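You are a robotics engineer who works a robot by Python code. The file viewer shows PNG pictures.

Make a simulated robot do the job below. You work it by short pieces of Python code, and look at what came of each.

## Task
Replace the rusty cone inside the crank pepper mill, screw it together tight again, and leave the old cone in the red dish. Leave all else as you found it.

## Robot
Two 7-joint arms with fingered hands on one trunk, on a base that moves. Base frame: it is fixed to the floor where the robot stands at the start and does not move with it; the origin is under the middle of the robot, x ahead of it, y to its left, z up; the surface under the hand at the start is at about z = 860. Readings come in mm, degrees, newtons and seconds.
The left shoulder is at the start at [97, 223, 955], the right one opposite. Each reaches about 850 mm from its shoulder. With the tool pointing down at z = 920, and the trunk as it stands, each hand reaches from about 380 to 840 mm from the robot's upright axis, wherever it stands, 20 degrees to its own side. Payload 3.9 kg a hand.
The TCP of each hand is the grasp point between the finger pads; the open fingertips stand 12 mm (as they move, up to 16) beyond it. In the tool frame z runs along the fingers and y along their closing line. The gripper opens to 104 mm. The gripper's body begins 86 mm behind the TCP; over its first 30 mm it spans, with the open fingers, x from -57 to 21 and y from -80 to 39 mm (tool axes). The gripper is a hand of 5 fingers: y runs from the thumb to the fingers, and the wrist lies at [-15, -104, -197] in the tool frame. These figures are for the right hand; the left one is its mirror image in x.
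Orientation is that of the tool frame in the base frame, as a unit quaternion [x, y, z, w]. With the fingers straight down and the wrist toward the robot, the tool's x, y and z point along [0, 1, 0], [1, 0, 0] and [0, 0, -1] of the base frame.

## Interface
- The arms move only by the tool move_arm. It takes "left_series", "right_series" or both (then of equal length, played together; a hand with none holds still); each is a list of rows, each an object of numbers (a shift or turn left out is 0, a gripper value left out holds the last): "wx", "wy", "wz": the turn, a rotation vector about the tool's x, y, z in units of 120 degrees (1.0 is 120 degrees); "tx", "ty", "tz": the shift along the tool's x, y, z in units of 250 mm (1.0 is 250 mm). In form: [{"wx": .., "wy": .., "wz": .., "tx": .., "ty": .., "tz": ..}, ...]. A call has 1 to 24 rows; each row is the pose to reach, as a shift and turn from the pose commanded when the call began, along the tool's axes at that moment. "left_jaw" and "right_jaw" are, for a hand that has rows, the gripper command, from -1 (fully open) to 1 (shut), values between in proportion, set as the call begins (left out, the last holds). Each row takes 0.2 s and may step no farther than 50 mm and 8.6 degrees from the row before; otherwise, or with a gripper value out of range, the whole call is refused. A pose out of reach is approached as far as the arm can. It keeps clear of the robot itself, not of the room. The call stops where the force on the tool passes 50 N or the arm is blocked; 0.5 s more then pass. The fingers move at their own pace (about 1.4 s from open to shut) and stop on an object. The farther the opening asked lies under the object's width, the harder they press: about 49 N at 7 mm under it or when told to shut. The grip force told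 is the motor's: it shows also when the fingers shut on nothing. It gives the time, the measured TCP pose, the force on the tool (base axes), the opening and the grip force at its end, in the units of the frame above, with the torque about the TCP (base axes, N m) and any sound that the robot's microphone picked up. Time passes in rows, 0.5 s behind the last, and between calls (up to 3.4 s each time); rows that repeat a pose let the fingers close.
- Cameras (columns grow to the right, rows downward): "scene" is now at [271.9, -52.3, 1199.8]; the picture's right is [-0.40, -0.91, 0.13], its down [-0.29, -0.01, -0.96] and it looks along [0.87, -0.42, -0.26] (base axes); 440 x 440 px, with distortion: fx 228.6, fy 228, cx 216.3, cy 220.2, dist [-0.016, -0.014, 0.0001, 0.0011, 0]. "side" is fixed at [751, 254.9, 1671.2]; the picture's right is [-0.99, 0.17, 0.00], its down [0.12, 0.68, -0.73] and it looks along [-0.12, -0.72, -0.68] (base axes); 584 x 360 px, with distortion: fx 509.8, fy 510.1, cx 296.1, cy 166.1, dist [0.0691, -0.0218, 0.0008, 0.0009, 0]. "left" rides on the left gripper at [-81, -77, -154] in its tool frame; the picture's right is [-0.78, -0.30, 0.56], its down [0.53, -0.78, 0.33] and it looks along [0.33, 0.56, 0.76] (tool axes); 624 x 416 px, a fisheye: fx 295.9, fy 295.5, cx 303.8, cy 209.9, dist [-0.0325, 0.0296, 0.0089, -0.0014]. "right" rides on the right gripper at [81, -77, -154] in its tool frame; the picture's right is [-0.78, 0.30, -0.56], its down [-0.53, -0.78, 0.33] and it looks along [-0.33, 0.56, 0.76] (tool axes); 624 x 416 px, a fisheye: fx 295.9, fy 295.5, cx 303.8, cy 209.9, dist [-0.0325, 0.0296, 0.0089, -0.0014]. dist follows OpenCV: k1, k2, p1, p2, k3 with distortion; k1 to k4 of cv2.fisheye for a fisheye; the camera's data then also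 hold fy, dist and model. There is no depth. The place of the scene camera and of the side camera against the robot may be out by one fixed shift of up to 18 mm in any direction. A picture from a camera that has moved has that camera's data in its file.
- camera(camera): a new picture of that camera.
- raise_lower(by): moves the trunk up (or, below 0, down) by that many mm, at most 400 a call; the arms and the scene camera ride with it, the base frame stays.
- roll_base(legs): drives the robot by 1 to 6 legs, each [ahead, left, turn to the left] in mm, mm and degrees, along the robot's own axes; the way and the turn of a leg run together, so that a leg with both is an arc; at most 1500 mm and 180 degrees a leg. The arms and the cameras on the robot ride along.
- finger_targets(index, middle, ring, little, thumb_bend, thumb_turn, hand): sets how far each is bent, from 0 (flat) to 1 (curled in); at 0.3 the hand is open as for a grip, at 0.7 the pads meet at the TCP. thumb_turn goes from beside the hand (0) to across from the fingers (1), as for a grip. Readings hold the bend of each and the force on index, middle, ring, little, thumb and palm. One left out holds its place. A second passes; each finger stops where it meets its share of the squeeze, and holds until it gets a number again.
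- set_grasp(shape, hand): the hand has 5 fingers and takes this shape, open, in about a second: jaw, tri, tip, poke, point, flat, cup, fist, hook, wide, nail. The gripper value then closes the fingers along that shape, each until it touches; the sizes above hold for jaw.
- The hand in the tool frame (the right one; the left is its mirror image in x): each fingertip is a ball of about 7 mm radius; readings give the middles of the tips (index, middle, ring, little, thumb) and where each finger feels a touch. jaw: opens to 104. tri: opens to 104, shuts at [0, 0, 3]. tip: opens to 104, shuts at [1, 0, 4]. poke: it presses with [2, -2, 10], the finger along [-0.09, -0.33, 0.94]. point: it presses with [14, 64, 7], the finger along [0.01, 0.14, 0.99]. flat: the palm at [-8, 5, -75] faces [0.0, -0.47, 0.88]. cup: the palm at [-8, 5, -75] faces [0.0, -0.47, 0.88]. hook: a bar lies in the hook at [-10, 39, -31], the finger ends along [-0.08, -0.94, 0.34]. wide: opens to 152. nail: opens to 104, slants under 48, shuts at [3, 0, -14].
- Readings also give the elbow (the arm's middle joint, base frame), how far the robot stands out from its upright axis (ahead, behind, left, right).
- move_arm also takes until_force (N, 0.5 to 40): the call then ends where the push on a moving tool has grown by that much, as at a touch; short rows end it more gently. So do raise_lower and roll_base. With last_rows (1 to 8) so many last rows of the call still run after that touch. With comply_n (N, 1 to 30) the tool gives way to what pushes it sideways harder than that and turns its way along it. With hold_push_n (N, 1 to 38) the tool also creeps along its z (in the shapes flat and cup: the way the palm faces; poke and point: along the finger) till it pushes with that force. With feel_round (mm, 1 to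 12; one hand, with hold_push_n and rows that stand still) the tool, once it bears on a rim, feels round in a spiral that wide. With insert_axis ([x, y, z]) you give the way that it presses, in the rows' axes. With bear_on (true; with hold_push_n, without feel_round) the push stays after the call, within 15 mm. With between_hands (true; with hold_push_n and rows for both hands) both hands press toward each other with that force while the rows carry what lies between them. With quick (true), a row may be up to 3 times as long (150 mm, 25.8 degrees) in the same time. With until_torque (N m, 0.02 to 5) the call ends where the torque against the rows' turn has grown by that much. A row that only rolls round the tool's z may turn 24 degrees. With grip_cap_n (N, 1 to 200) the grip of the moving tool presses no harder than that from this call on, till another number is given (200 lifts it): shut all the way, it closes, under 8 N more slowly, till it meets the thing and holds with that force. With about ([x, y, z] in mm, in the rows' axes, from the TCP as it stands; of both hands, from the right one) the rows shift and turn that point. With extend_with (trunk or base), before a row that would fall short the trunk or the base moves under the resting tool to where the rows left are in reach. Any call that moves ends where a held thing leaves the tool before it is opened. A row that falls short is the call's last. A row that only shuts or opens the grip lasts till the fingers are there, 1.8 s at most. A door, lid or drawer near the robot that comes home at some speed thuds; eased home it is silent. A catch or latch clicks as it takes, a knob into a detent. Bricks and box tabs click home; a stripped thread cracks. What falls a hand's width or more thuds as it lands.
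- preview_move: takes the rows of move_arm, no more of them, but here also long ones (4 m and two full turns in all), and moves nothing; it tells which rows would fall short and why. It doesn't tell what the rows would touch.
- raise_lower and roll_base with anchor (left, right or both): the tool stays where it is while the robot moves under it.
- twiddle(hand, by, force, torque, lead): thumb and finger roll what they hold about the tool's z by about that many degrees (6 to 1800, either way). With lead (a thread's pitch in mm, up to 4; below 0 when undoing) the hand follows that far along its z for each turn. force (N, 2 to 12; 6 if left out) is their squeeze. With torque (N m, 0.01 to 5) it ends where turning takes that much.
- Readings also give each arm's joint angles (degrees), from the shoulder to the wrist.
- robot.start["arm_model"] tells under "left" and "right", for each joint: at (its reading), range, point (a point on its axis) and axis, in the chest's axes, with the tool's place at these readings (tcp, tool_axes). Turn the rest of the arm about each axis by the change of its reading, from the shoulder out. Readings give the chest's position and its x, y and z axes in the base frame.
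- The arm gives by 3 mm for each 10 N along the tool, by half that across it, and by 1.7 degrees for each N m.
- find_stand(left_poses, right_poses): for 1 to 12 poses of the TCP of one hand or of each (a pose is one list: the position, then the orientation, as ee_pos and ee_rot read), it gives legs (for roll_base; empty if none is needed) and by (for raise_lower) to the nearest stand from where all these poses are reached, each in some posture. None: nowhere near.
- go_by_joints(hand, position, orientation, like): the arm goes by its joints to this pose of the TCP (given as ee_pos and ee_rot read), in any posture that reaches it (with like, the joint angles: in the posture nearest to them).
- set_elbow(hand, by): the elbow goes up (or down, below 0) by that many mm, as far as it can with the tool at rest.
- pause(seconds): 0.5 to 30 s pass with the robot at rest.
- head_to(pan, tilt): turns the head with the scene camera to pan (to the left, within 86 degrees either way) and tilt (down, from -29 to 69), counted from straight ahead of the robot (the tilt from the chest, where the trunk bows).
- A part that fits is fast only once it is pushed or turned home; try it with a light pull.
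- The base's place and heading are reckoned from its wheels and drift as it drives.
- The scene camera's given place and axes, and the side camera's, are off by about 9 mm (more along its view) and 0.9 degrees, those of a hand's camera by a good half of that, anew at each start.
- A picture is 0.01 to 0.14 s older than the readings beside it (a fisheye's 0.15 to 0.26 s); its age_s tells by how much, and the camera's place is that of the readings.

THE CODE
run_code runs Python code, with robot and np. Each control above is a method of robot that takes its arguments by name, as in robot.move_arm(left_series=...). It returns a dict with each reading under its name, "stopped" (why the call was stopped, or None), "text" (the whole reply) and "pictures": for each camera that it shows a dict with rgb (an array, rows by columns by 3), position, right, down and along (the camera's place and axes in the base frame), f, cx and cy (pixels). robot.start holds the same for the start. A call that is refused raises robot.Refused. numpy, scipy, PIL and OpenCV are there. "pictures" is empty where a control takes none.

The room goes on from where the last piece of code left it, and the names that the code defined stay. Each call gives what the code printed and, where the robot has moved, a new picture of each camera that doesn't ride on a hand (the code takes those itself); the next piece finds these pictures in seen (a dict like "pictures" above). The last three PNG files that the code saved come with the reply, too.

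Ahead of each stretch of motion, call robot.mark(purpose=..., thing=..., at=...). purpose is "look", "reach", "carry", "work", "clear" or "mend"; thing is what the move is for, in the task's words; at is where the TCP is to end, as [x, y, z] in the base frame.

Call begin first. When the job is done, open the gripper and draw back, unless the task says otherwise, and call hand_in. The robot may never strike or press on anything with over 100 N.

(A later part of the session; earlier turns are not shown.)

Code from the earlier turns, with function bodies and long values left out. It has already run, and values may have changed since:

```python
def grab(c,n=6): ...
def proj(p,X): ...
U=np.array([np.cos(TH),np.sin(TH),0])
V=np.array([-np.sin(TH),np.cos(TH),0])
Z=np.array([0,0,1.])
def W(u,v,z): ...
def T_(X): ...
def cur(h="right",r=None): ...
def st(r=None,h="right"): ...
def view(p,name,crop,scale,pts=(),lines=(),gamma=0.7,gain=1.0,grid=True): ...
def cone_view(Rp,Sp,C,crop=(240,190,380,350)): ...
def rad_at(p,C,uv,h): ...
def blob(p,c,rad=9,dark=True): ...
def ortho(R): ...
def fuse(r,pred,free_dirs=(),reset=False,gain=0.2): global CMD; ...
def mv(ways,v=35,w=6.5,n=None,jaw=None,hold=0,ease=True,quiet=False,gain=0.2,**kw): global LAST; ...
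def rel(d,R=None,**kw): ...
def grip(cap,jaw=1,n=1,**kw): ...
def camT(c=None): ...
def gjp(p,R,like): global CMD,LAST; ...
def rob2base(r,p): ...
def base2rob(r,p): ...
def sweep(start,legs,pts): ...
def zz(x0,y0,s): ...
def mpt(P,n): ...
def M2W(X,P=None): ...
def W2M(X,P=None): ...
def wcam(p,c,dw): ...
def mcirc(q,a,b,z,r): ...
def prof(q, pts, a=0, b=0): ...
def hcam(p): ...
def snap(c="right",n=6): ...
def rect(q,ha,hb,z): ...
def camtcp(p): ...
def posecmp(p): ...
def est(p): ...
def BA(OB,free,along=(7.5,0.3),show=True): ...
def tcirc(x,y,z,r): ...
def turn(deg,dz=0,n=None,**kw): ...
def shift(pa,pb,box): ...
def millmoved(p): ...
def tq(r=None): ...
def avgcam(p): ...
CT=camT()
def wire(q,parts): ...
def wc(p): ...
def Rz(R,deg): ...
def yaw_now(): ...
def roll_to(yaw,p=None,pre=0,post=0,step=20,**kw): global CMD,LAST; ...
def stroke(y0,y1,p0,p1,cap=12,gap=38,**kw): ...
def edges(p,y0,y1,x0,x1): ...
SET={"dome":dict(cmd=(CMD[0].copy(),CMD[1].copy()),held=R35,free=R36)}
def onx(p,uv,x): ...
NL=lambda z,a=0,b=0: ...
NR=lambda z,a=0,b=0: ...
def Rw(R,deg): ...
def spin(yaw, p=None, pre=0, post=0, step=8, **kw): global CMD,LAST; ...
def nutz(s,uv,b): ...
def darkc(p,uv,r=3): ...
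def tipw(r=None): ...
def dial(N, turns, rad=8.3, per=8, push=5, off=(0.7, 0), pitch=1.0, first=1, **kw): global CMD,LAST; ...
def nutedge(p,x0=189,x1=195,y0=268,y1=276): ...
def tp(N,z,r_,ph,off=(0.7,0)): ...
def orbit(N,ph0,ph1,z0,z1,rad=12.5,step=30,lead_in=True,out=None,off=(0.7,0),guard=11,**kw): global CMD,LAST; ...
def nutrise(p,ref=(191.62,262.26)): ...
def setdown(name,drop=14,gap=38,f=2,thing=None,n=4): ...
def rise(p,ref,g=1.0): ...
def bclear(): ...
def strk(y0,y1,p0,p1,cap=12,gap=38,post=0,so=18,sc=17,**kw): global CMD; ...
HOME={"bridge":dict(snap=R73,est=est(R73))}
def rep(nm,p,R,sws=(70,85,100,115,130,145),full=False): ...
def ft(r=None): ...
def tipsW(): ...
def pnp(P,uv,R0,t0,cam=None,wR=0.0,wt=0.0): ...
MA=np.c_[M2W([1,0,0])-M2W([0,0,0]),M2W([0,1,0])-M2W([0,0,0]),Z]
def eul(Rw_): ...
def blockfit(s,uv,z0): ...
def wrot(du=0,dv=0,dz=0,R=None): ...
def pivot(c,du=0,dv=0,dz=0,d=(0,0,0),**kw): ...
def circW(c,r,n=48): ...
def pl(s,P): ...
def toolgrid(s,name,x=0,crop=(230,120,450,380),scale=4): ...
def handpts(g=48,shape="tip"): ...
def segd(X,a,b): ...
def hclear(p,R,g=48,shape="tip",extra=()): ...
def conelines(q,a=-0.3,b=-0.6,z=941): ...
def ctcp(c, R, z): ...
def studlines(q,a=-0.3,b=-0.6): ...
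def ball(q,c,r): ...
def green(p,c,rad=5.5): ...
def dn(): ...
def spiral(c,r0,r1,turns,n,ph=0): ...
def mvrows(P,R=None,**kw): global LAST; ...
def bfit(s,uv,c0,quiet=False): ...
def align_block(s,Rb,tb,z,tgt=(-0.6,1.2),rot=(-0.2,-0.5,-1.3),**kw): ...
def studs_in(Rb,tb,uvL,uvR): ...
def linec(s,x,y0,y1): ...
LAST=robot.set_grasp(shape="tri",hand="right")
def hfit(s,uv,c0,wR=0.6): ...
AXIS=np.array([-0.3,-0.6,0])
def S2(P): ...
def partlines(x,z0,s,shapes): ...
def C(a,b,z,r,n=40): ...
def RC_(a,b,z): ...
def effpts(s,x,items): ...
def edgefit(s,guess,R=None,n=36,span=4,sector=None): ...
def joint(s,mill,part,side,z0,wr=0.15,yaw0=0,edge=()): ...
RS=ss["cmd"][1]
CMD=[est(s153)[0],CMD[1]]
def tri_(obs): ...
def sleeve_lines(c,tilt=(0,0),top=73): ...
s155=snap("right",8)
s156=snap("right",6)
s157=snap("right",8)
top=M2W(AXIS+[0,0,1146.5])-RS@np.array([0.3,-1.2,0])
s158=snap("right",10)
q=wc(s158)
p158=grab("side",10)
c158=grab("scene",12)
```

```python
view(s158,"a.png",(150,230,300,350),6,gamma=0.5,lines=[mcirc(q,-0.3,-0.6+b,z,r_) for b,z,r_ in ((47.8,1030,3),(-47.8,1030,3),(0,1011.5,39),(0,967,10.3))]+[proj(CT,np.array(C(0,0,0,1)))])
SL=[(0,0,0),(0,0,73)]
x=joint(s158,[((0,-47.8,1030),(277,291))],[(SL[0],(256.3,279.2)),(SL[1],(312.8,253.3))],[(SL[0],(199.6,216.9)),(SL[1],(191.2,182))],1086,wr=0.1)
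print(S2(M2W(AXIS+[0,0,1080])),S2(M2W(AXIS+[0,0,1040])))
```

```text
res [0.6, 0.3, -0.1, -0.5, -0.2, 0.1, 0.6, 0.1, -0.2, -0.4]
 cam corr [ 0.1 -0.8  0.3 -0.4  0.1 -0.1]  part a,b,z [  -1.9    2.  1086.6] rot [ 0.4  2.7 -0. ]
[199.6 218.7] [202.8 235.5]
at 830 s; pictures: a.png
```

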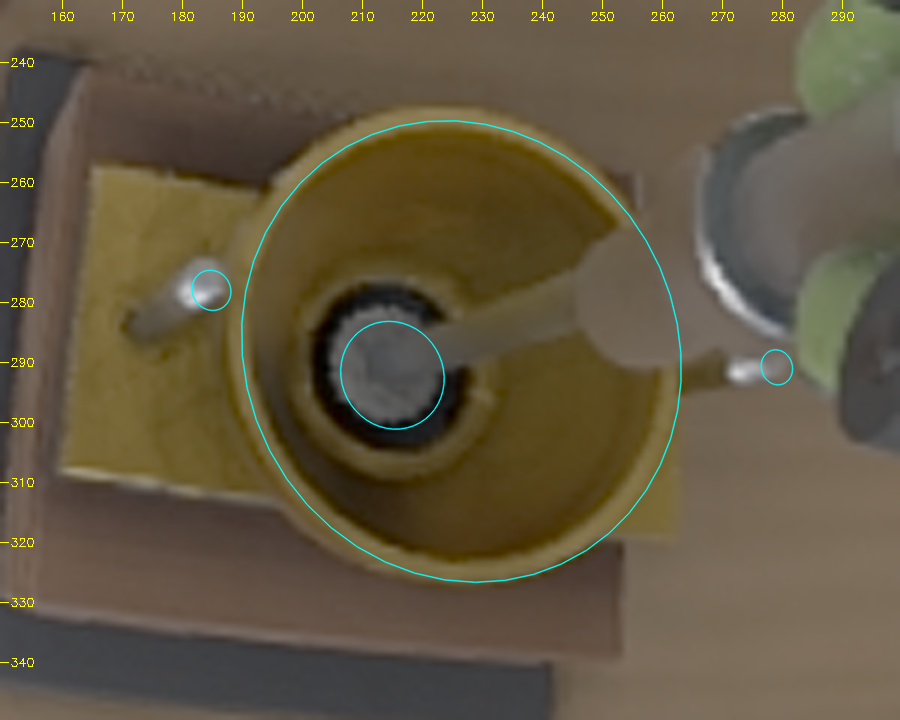

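```python
x=joint(s158,[((0,-47.8,1030),(277.5,291)),((0,47.8,1030),(184.2,276.4)),((0,0,967),(214.2,290.8))],[(SL[0],(256.3,279.2)),(SL[1],(312.8,253.3))],[(SL[0],(199.9,216.9)),(SL[1],(191.2,182))],1086,wr=0.1)
r=pivot(M2W(AXIS+[x[6],x[7],1086.5]),du=-x[9],dv=-x[10],d=(-x[6],-x[7],-3.5),n=3,ease=False,hold=2); print(ft())
s159=snap("right",10); q=wc(s159); view(s159,"b.png",(160,225,340,345),5.5,gamma=0.5,lines=[mcirc(q,-0.3,-0.6,1080,4)]); print(W2M(est(s159)[0]),W2M(CMD[0]))
p159=grab("side",10); view(p159,"c.png",(165,170,235,245),12,gamma=0.5)
```

```text
res [1.0, -1.0, -0.4, 0.6, -0.4, 0.7, -0.0, -0.4, -0.1, 0.1, 0.5, 0.1, -0.1, -0.3]
 cam corr [-0.1 -0.1  0.5 -0.2  0.4  0.4]  part a,b,z [  -3.2    3.4 1088.5] rot [0.1 2.9 0. ]
t 831.5 stop: None | tcp [ 462.5 -243.1 1142.7] F [ 0.4  0.1 -0.9] M [0.02, -0.02, -0.03] gap 5.1 grip 11.8 ff [10.3, 1.7, 0.1, 0.1, 10.9, 0.0]
   q [70.5, 52.3, -39.0, 65.3, 53.3, -76.3, 14.1] sw 126 board 143 elbow [  73.4 -176.  1216.3] chestz 1269.8
   >> right_touch: [[8.5, 5.9, 5.2], [-5.4, 3.0, 4.1], -, -, [0.6, -10.6, 2.8]]
   >> right joints allow a turn about the tool's z of: [90.0, -50.0]
([0.4, 0.1, -0.9], [0.03, -0.01, -0.03])
[   0.6   -4.4 1143. ] [   0.4   -4.7 1143.5]
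at 832 s; pictures: scene, side, b.png, c.png
```

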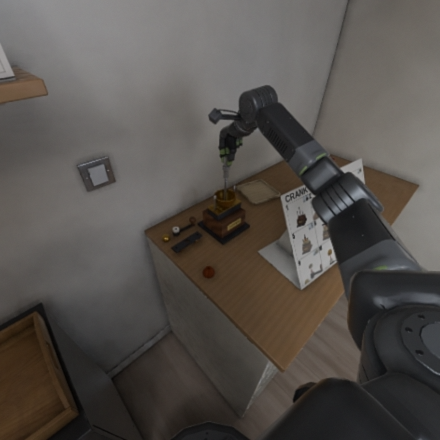

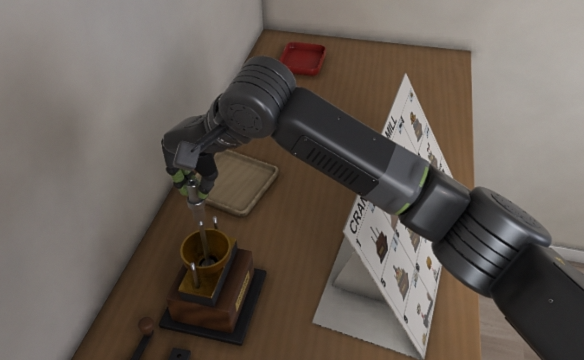

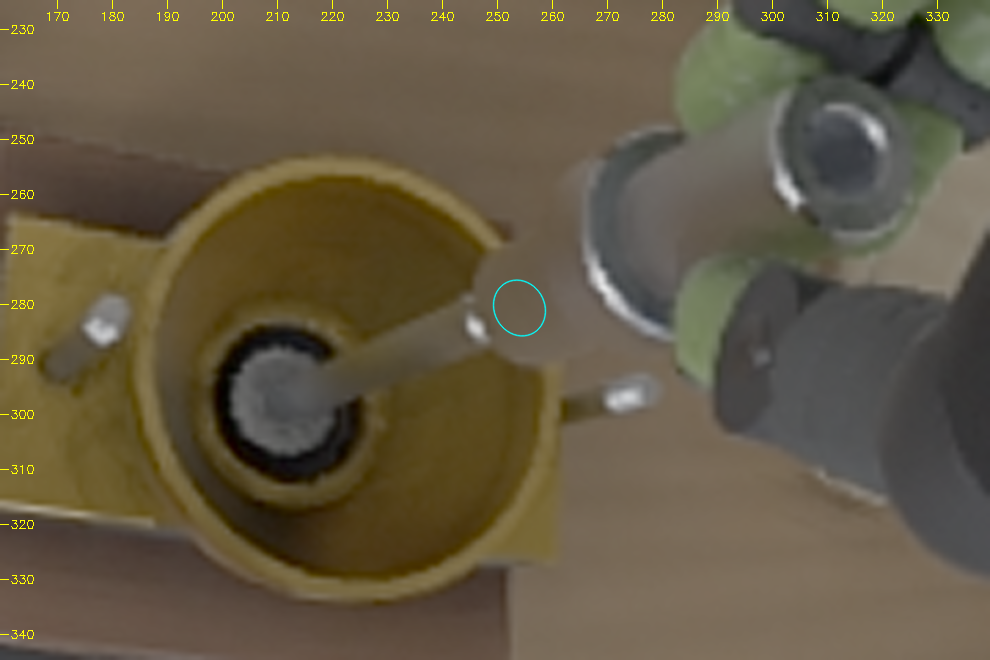

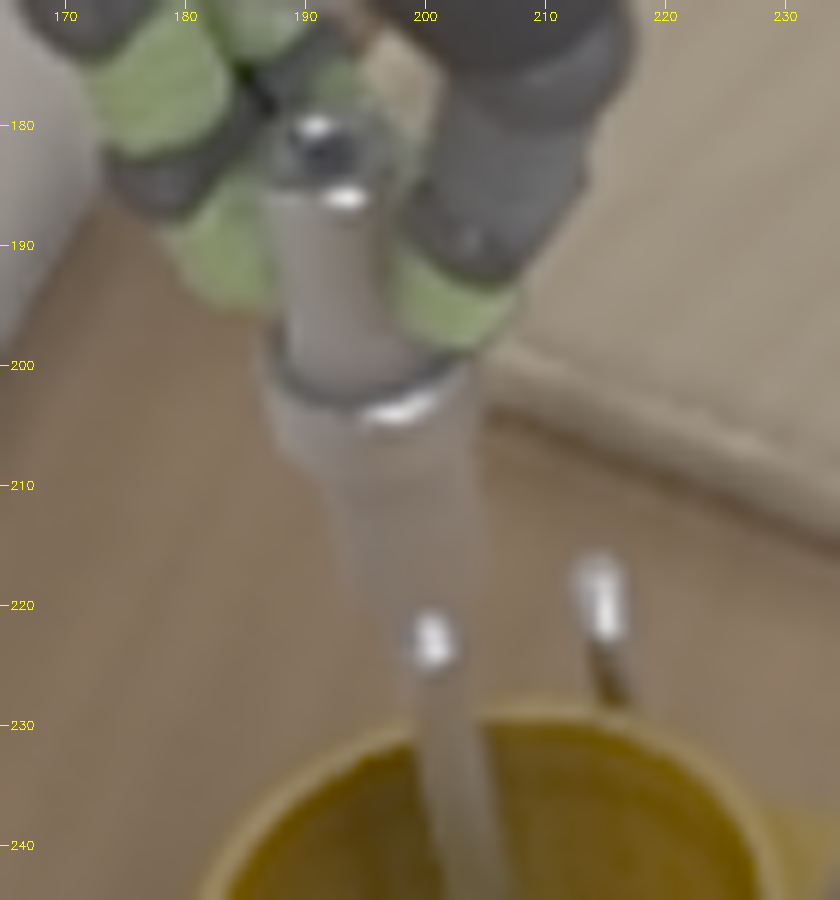

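```python
r=rel(0.4*U+0.2*V-Z*20,n=10,ease=False,until_force=2); print(ft())
s160=snap("right",8); q=wc(s160); view(s160,"b.png",(160,225,340,345),5.5,gamma=0.5,lines=[mcirc(q,-0.3,-0.6,1080,4)]); print(W2M(est(s160)[0]),W2M(CMD[0]))
p160=grab("side",8); view(p160,"c.png",(165,170,235,245),12,gamma=0.5)
```

```text
t 833.7 stop: stopped in row 8 (right hand): the force on the tool changed by as much as was asked; the commanded pose now lies on the row's line, as far along as the tool got | tcp [ 461.4 -243.3 1130.5] F [-0.4  0.2 -0.6] M [0.01, 0.01, -0.01] gap 5.7 grip 12.2 ff [11.5, 2.0, 0.1, 0.0, 12.0, 0.0]
   q [68.6, 52.6, -38.8, 65.9, 53.3, -75.0, 14.4] sw 126 board 135 elbow [  69.6 -177.3 1208.8] chestz 1269.8
   >> right_touch: [[6.8, 6.2, 5.7], [-4.9, 0.9, 2.9], -, -, [1.8, -9.5, 3.3]]
   >> right joints allow a turn about the tool's z of: [90.0, -50.0]
   >> stopped in row 8 (right hand): the force on the tool changed by as much as was asked; the commanded pose now lies on the row's line, as far along as the tool got
([-0.4, 0.2, -0.6], [0.01, 0.01, -0.01])
[   0.2   -5.  1130.6] [   0.7   -4.5 1130.5]
at 834 s; pictures: scene, side, b.png, c.png
```

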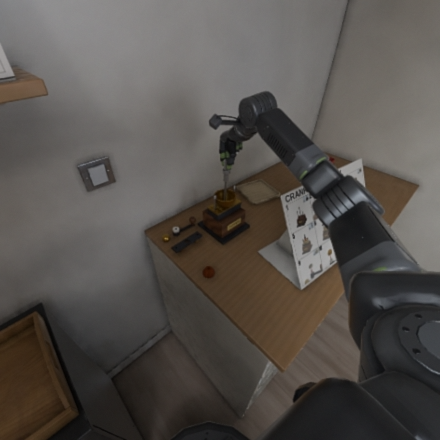

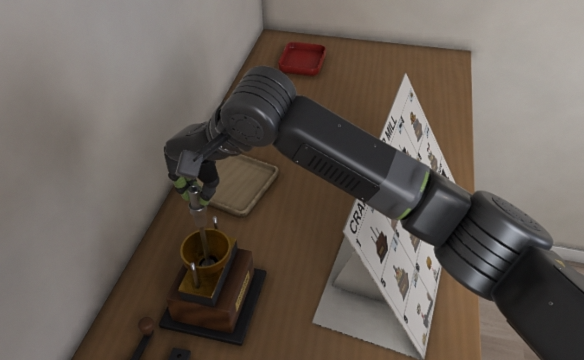

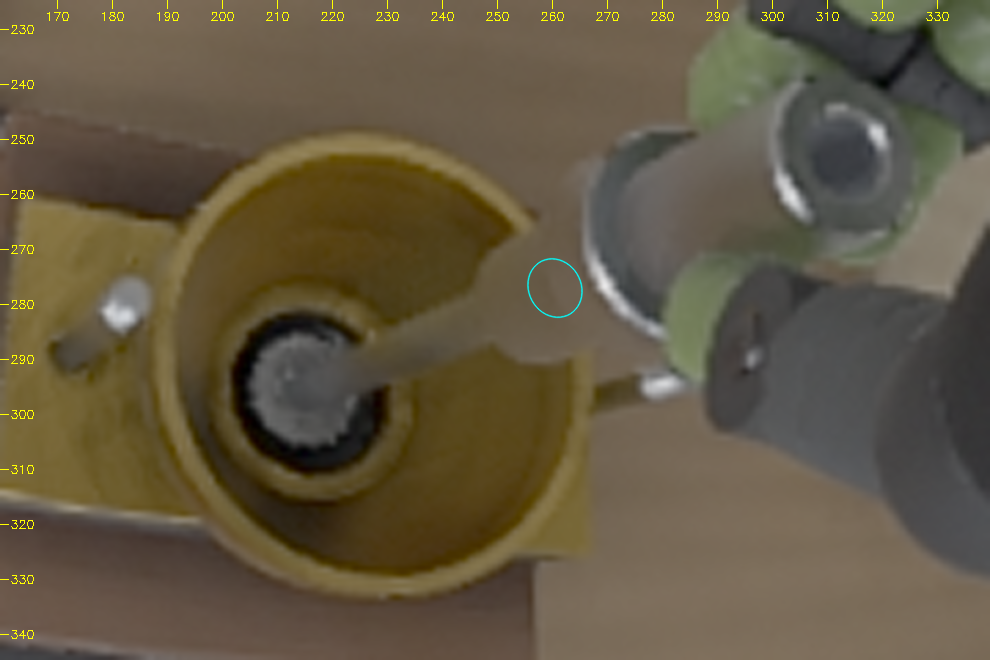

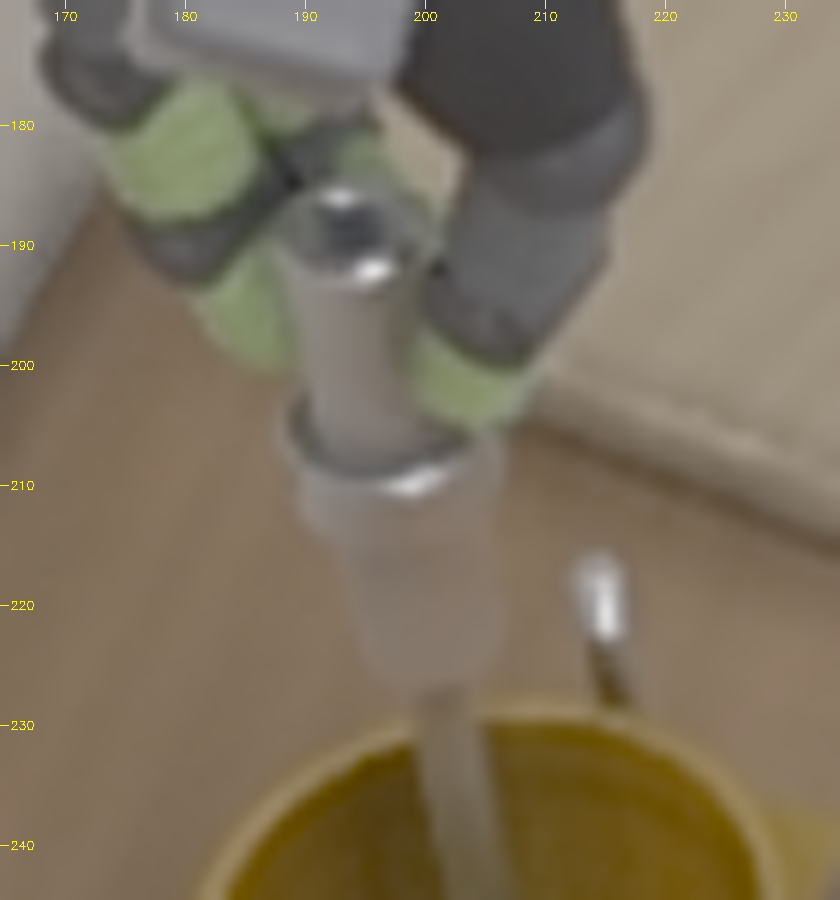

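```python
on=S2(M2W(AXIS+[0,0,1143])); Jm=np.c_[S2(M2W(AXIS+[1,0,1143]))-on,S2(M2W(AXIS+[0,1,1143]))-on]; d=np.linalg.solve(Jm,darkc(p160,(193.3,188.7),3)-on); print(on,d)
p0=CMD[0].copy(); dd=-MA@np.array([np.clip(d[0],-1.5,1.5),np.clip(d[1],-2.5,2.5),0])
r=mvrows([p0+dd*t for t in (.3,.6,.9,1,1,1,1)],hold_push_n=2,insert_axis=dn()); print(ft())
s161=snap("right",6); print(W2M(est(s161)[0]),W2M(CMD[0]))
p161=grab("side",8); view(p161,"c.png",(165,170,235,245),12,gamma=0.5)
```

```text
[194.1 189.5] [ 1. -1.]
t 835.2 stop: None | tcp [ 460.4 -242.2 1130.5] F [0.8 0.  0.7] M [0.0, -0.03, -0.02] gap 6.0 grip 11.8 ff [11.3, 3.5, 0.0, 0.0, 11.6, 0.0]
   q [68.3, 52.8, -38.7, 66.3, 53.3, -74.9, 14.7] sw 125 board 135 elbow [  66.4 -181.6 1208.3] chestz 1269.8
   >> right_touch: [[6.1, 6.3, 4.9], [-5.2, 2.3, 4.2], -, -, [0.7, -9.6, 3.1]]
   >> right joints allow a turn about the tool's z of: [90.0, -50.0]
([0.8, 0.0, 0.7], [0.01, -0.03, -0.02])
[  -1.    -3.2 1130.2] [  -0.3   -3.6 1130.5]
at 835 s; pictures: scene, side, c.png
```

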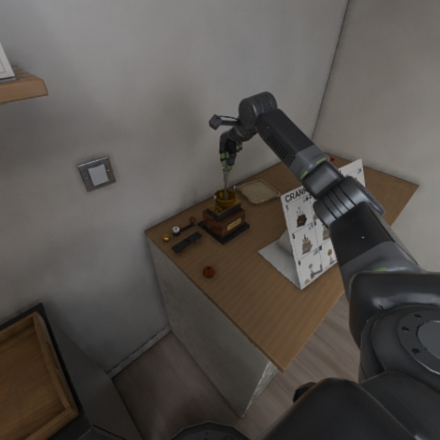

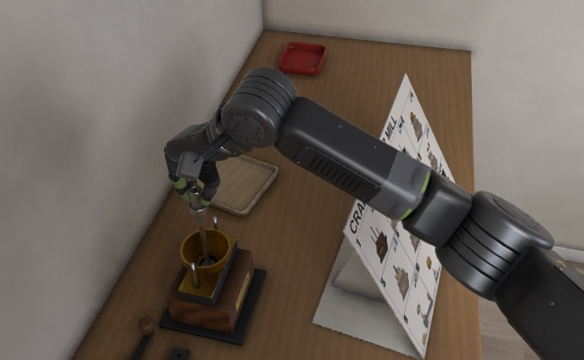

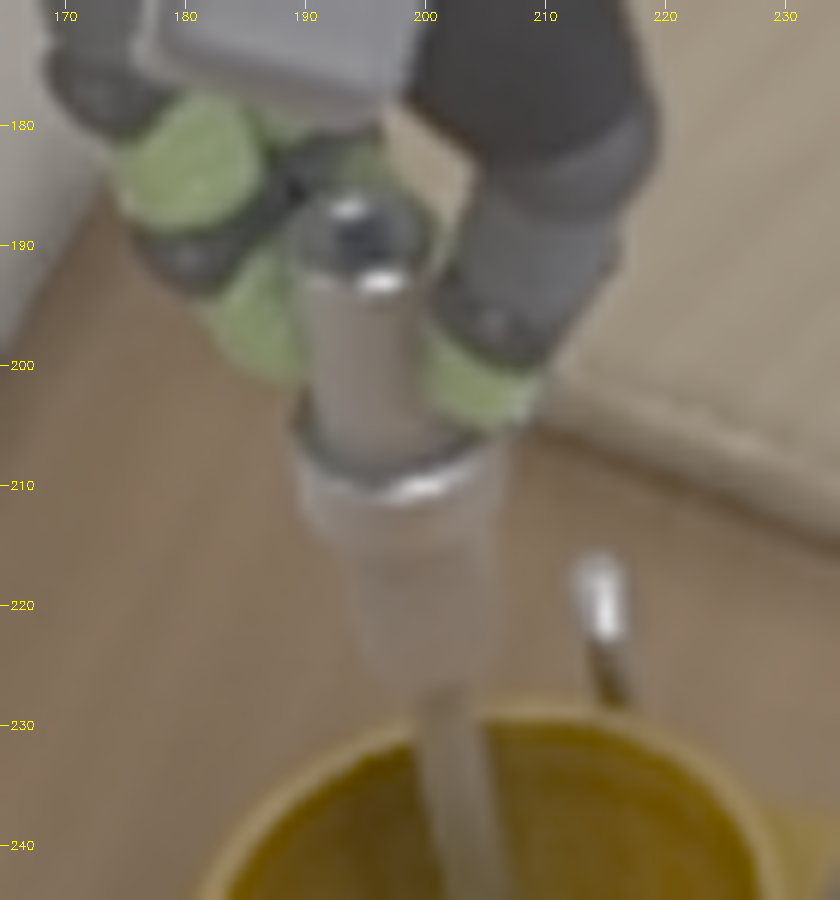

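```python
view(s161,"a.png",(225,230,335,310),8,gamma=0.5)
r=rel(MA@np.array([2.2,-1.2,3.0]),n=2,ease=False,quiet=True,hold=1)
s162=snap("right",8); view(s162,"b.png",(225,230,335,310),8,gamma=0.5); print(W2M(est(s162)[0]),ft()); view(s159,"c.png",(225,230,335,310),8,gamma=0.5)
```

```text
[   1.4   -5.1 1131.7] ([-0.4, 0.7, -1.8], [-0.01, 0.03, 0.02])
at 836 s; pictures: scene, side, a.png, b.png, c.png
```

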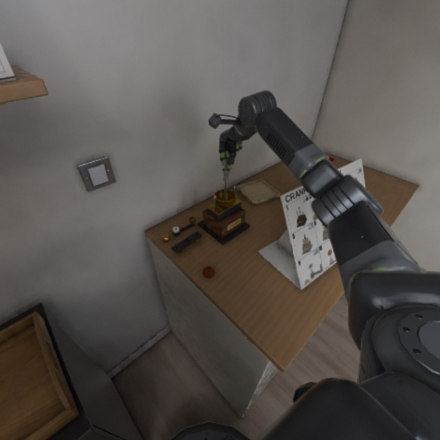

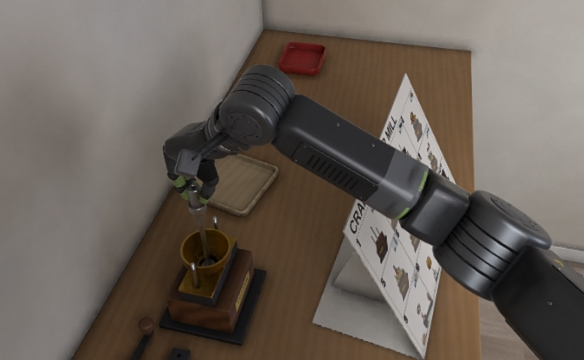

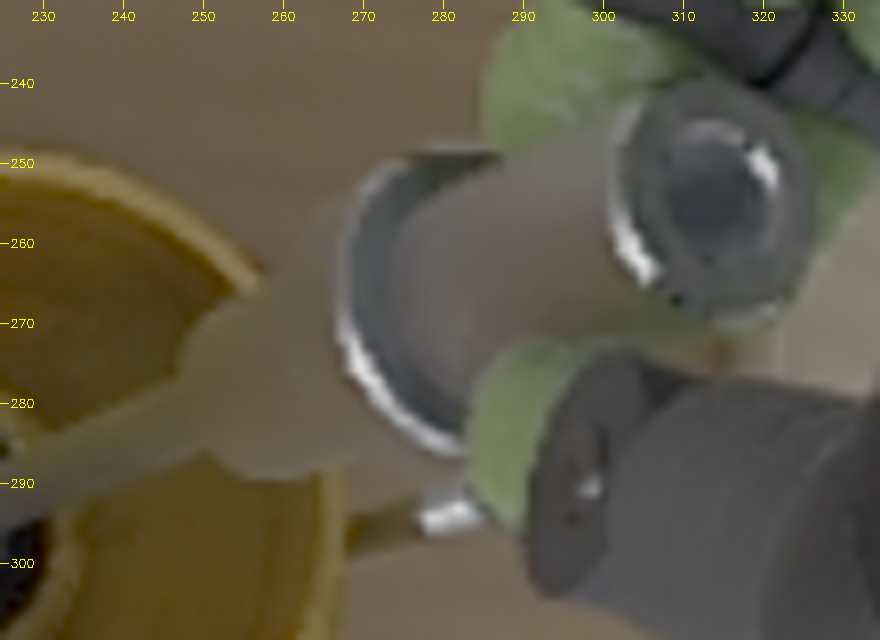

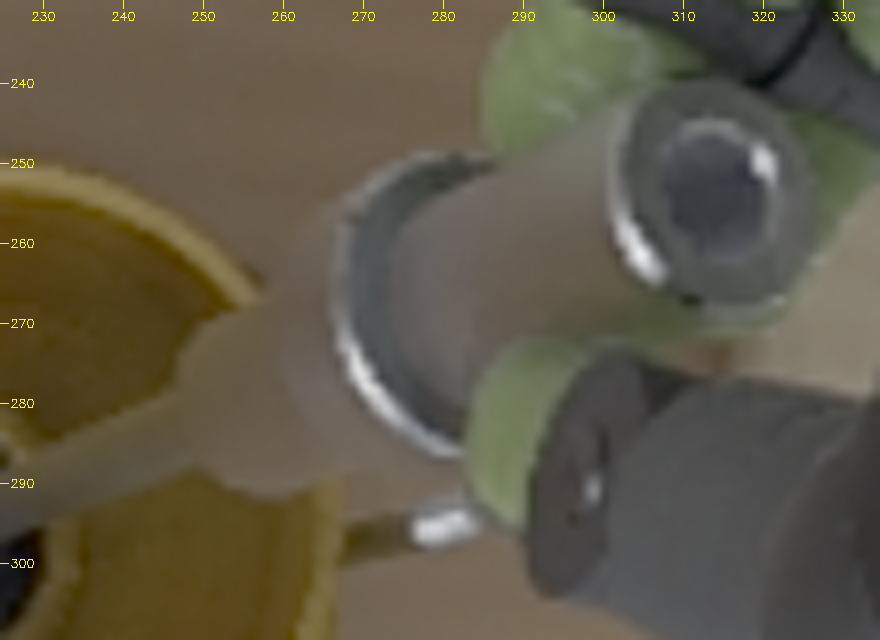

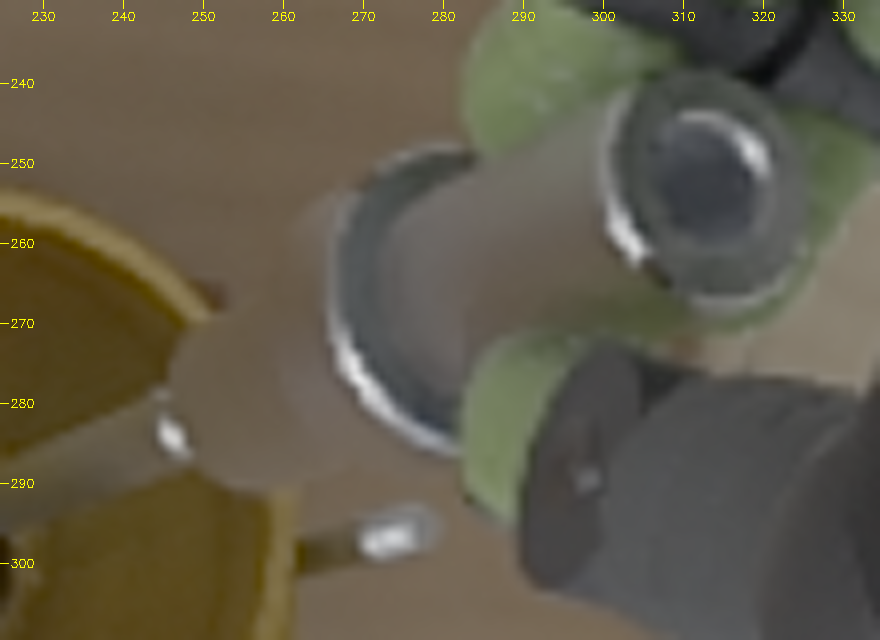

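```python
import inspect
st(); print(W2M(cur()[0]))
```

```text
t 835.9 stop: None | tcp [ 463.1 -244.1 1131.8] F [-0.4  0.7 -1.8] M [0.0, 0.03, 0.02] gap 6.0 grip 11.8 ff [11.1, 3.3, 0.0, 0.0, 11.4, 0.1]
   q [69.0, 52.3, -38.8, 65.4, 53.2, -75.1, 14.2] sw 126 board 135 elbow [  69.6 -178.4 1210.8] chestz 1269.8
   >> right_touch: [[5.7, 6.2, 4.9], [-4.7, 1.7, 3.9], -, -, [1.9, -9.4, 2.7]]
   >> right joints allow a turn about the tool's z of: [90.0, -50.0]
[   1.3   -5.9 1131.8]
at 836 s; pictures: none, as the robot has not moved
```

```python
s=snap("right",6); q=grab("side",6)
view(s,"a.png",(150,60,480,416),3,gamma=0.7)
view(q,"b.png",(160,160,260,300),7,gamma=0.7)
print(W2M(CMD[0]),W2M(cur()[0]))
print(HOME['sleeve']['est'], SET.keys())
for k in SET: print(k, T_(SET[k]['cmd'][0]))
```

```text
[   1.9   -4.8 1133.5] [   1.3   -5.9 1131.8]
(array([ 813.6, -271.9, 1033.3]), array([[ 0.7,  0.7,  0. ],
       [ 0.7, -0.7,  0. ],
       [ 0. ,  0. , -1. ]])) dict_keys(['dome', 'crank', 'nutL', 'nutR', 'bridge', 'sleeve', 'hopper', 'ring', 'old cone'])
dome [550.  -27.  871.9]
crank [547.  -68.  875.7]
nutL [470.  -35.  875.2]
nutR [ 470.2 -100.3  877.1]
bridge [470.7 -67.9 884.6]
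sleeve [512.9 -85.6 926.7]
hopper [407.  -76.9 904.9]
ring [411.8 -69.2 921.7]
old cone [326.6 -39.6 869.7]
at 836 s; pictures: a.png, b.png
```

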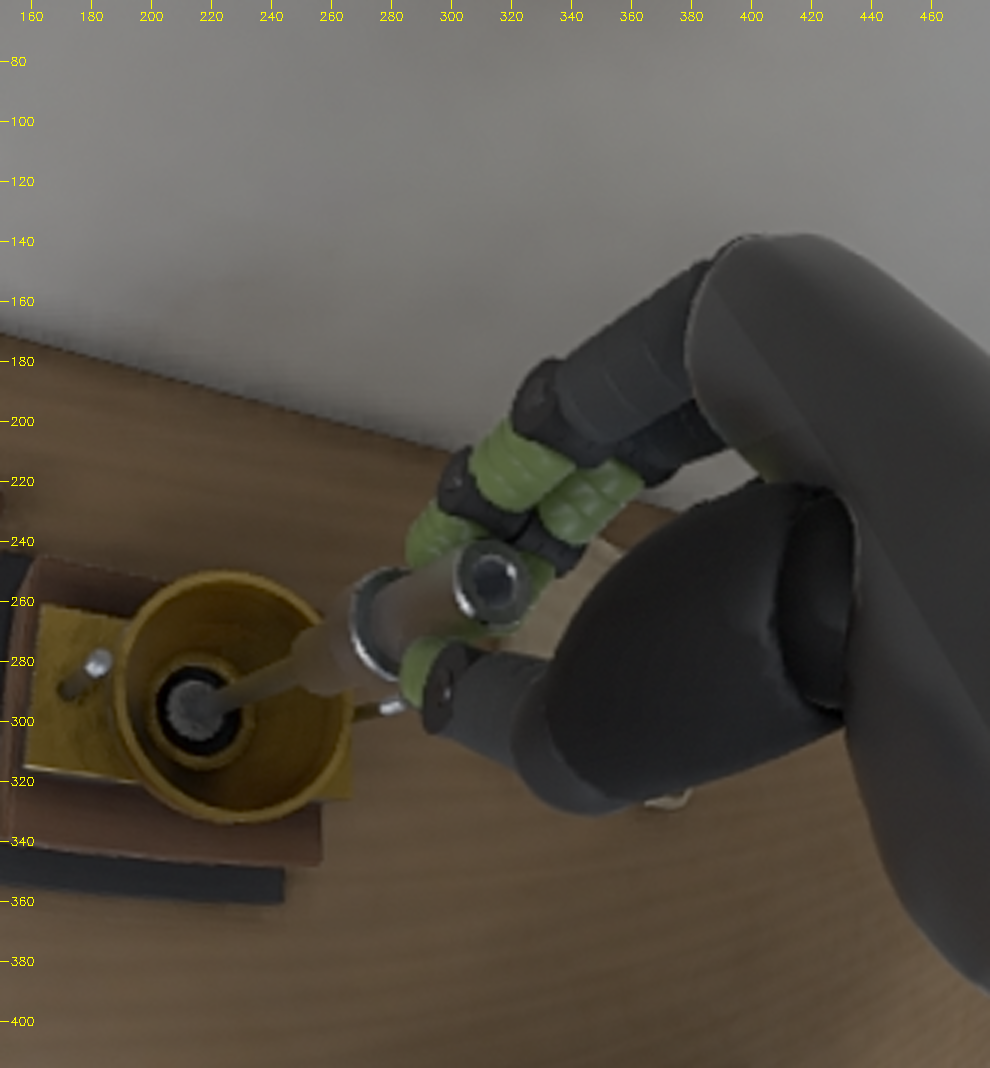

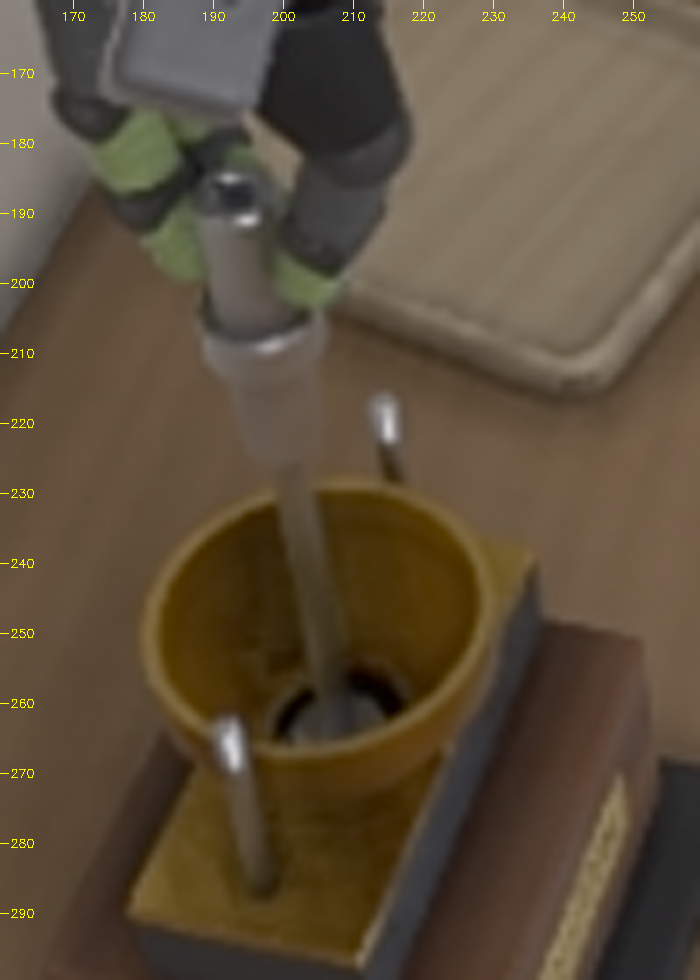

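```python
robot.mark(purpose="carry",thing="sleeve",at=M2W([0.5,-2,1029]).tolist())
r=rel(-Z*14,v=12,until_force=2.0,hold=0)
print(W2M(CMD[0]),W2M(cur()[0]),ft())
```

```text
t 836.9 stop: stopped in row 2 (right hand): the force on the tool changed by as much as was asked; the commanded pose now lies on the row's line, as far along as the tool got | tcp [ 464.  -242.9 1130.6] F [-0.7  0.8 -1.8] M [-0.04, 0.01, 0.03] gap 6.0 grip 12.3 ff [11.2, 2.9, 0.1, 0.0, 11.5, 0.0]
   q [68.7, 52.2, -38.7, 65.3, 53.0, -74.8, 14.2] sw 126 board 134 elbow [  69.6 -177.7 1210.8] chestz 1269.8
   >> right_touch: [[6.5, 5.7, 3.7], [-4.2, 1.8, 3.7], -, -, [0.7, -10.3, 3.2]]
   >> right joints allow a turn about the tool's z of: [90.0, -50.0]
   >> stopped in row 2 (right hand): the force on the tool changed by as much as was asked; the commanded pose now lies on the row's line, as far along as the tool got
[   1.9   -4.8 1131.1] [   2.2   -4.8 1130.6] ([-0.7, 0.8, -1.8], [-0.04, -0.01, 0.03])
at 837 s; pictures: scene, side
```

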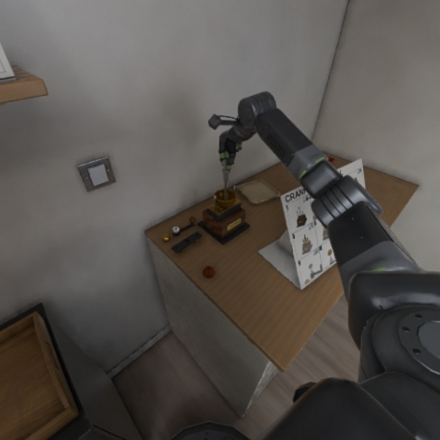

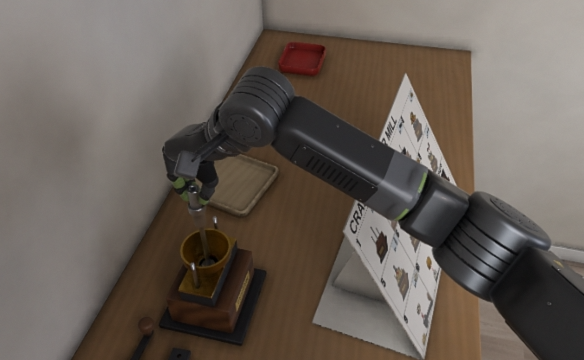

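```python
r=rel(-Z*12,v=10,until_force=3.0,hold=0)
print(W2M(CMD[0]),W2M(cur()[0]),ft())
s=snap("right",6); q=grab("side",6)
view(s,"a.png",(170,200,370,360),5,gamma=0.7)
view(q,"b.png",(160,160,260,300),7,gamma=0.7)
```

```text
t 837.7 stop: None | tcp [ 465.3 -242.9 1119.1] F [-0.1  0.2 -1.3] M [0.01, 0.01, 0.01] gap 6.0 grip 12.8 ff [11.0, 2.7, 0.0, 0.0, 11.8, 0.1]
   q [67.3, 52.2, -38.6, 65.5, 52.9, -73.6, 14.5] sw 125 board 127 elbow [  69.  -178.7 1207.5] chestz 1269.8
   >> right_touch: [[6.2, 5.9, 3.6], [-4.9, 1.6, 4.0], -, -, [1.1, -9.2, 3.0]]
   >> right joints allow a turn about the tool's z of: [90.0, -50.0]
[   1.9   -4.8 1119.1] [   3.5   -4.8 1119.1] ([-0.1, 0.2, -1.3], [0.01, 0.01, 0.01])
at 838 s; pictures: scene, side, a.png, b.png
```

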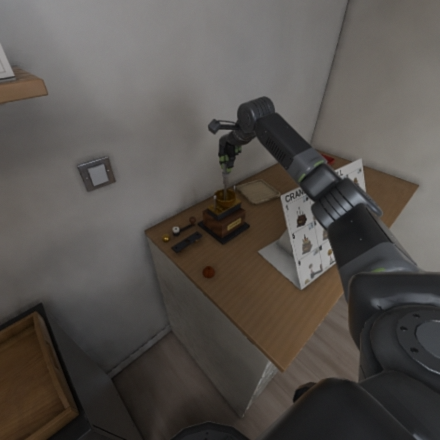

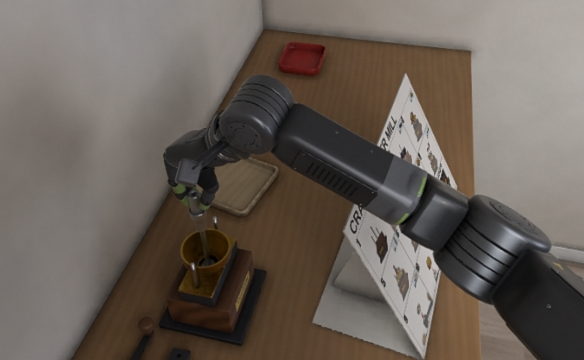

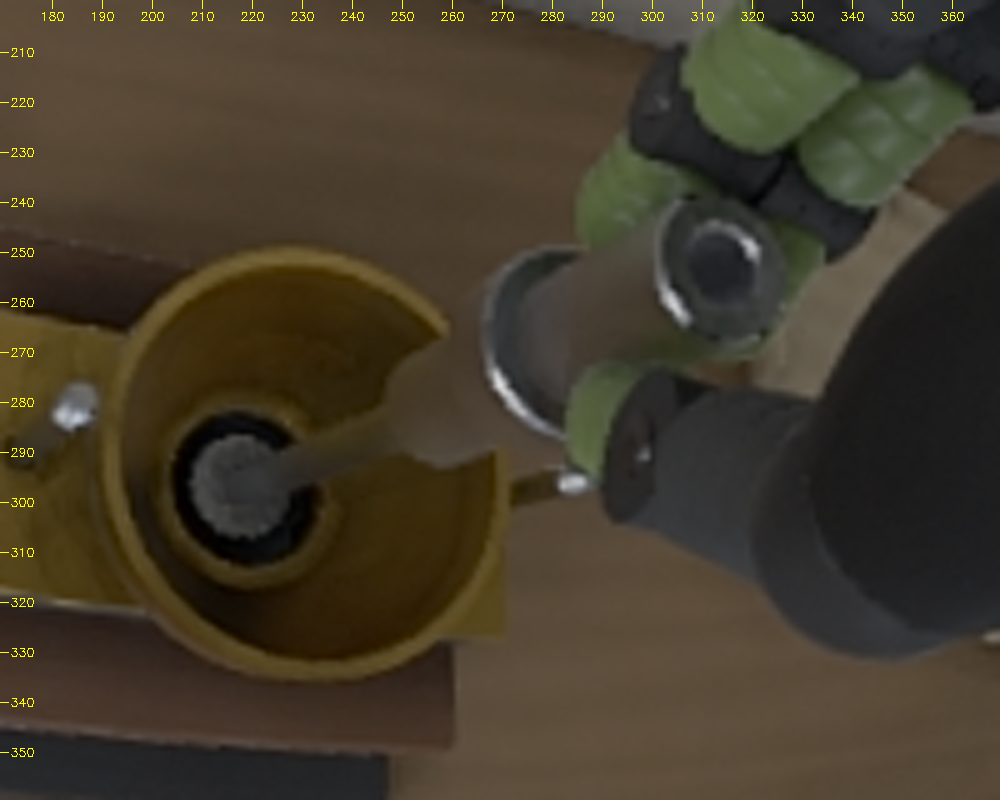

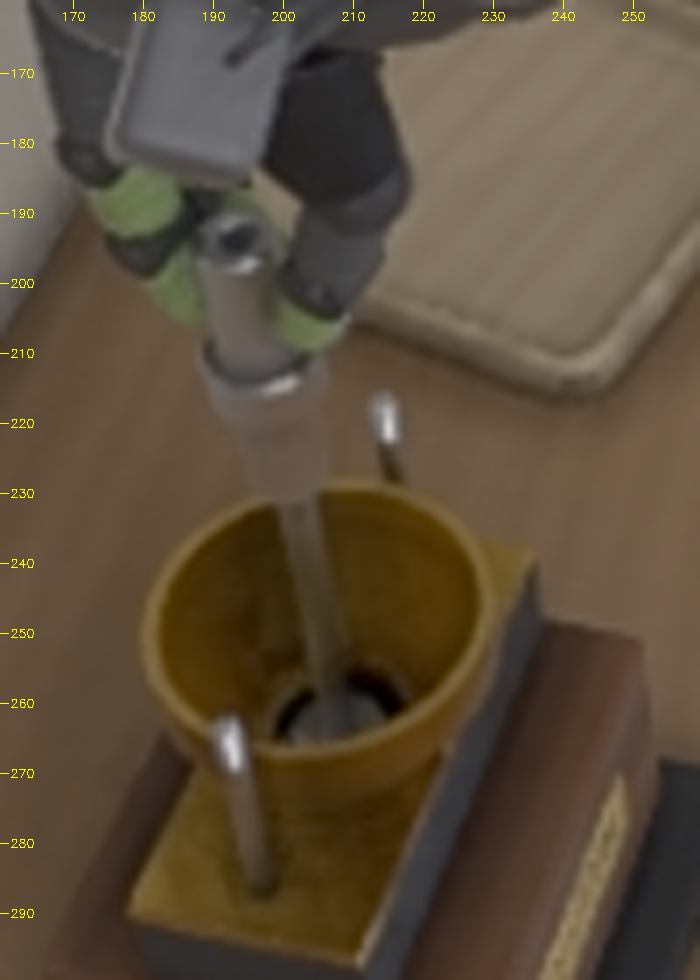

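```python
tgt=M2W([2.2,-4.0,1062])
r=mv([(tgt,None)],v=25,until_force=4.0,ease=False,gain=0.1)
print(W2M(CMD[0]),W2M(cur()[0]),ft(),bclear())
if r["stopped"] is None and bclear()>85:
    r=rel(-Z*38,v=20,until_force=4.0,ease=False)
    print(W2M(CMD[0]),W2M(cur()[0]),ft(),bclear())
s=snap("right",6); q=grab("side",6)
view(s,"a.png",(170,180,400,400),4,gamma=0.7)
view(q,"b.png",(160,170,260,310),7,gamma=0.7)
```

```text
t 840.4 stop: None | tcp [ 462.3 -242.6 1059.1] F [-0.6  1.2 -1. ] M [-0.02, -0.01, 0.03] gap 6.0 grip 11.8 ff [10.6, 2.1, 0.0, 0.1, 12.1, 0.0]
   q [59.9, 52.5, -38.2, 66.0, 52.4, -66.9, 15.7] sw 122 board 89 elbow [  58.3 -178.9 1179.8] chestz 1269.8
   >> right_touch: [[5.7, 6.1, 3.2], [-4.4, 1.9, 3.7], -, -, [1.3, -11.1, 3.9]]
   >> right joints allow a turn about the tool's z of: [90.0, -50.0]
[   2.    -4.  1061.7] [   0.5   -4.4 1059.1] ([-0.6, 1.2, -1.0], [-0.01, -0.02, 0.03]) 89.28773747032795
t 842.9 stop: stopped in row 2 (right hand): the force on the tool changed by as much as was asked; the commanded pose now lies on the row's line, as far along as the tool got | tcp [ 464.4 -243.8 1026.5] F [-1.7 -0.2  0. ] M [-0.01, 0.0, 0.02] gap 5.4 grip 11.8 ff [9.9, 1.4, 0.0, 0.1, 12.0, 0.0]
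   q [56.4, 51.8, -38.2, 64.8, 51.8, -62.9, 15.7] sw 121 board 67 elbow [  54.4 -175.6 1166.1] chestz 1270.9
   >> right_touch: [[6.3, 5.0, 3.6], [-5.2, 1.7, 2.4], -, -, [0.5, -11.2, 2.9]]
   >> right joints allow a turn about the tool's z of: [90.0, -50.0]
   >> stopped in row 2 (right hand): the force on the tool changed by as much as was asked; the commanded pose now lies on the row's line, as far along as the tool got
[   2.    -4.  1026.5] [   2.6   -5.6 1026.5] ([-1.7, -0.2, 0.0], [-0.01, -0.0, 0.02]) 66.97690449751939
at 843 s; pictures: scene, side, a.png, b.png
```

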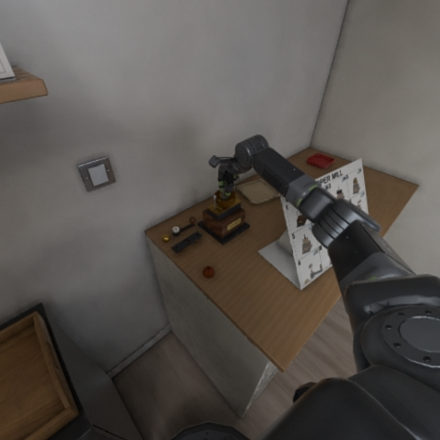

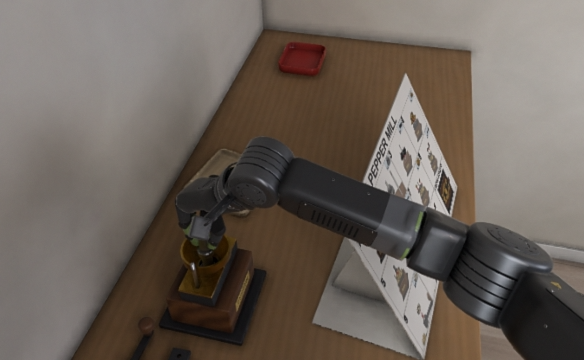

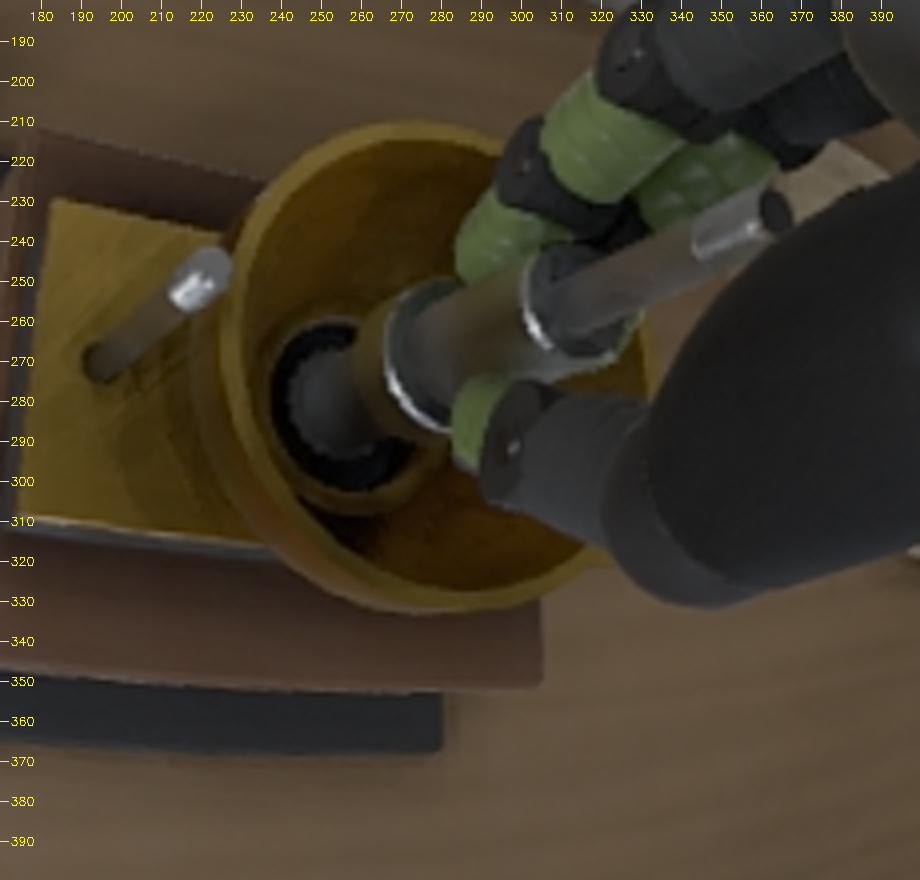

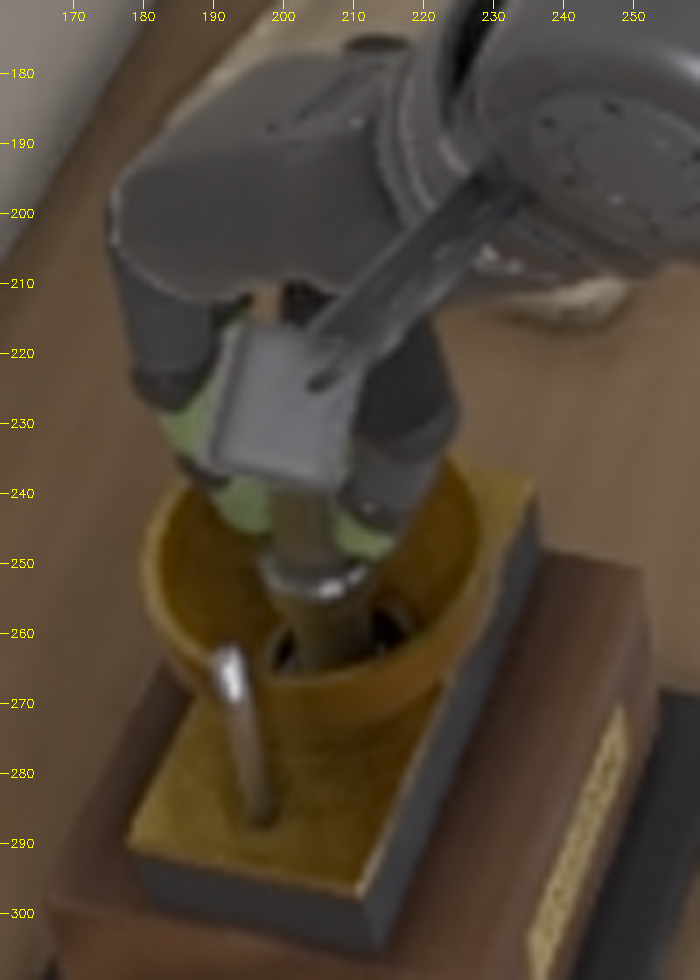

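```python
h=HOME['sleeve']['snap']
def both(p):
    return [mcirc(p,0,0,1041,9),mcirc(p,0,0,1080,4),mcirc(p,0,0,1011.5,39),mcirc(p,0,0,1011.5,13)]
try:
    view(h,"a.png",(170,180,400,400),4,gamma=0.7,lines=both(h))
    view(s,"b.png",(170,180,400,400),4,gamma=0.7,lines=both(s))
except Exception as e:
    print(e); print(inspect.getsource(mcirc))
print(W2M(HOME['sleeve']['est'][0]),W2M(est(s)[0]))
```

```text
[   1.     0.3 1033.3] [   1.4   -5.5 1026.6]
at 843 s; pictures: a.png, b.png
```

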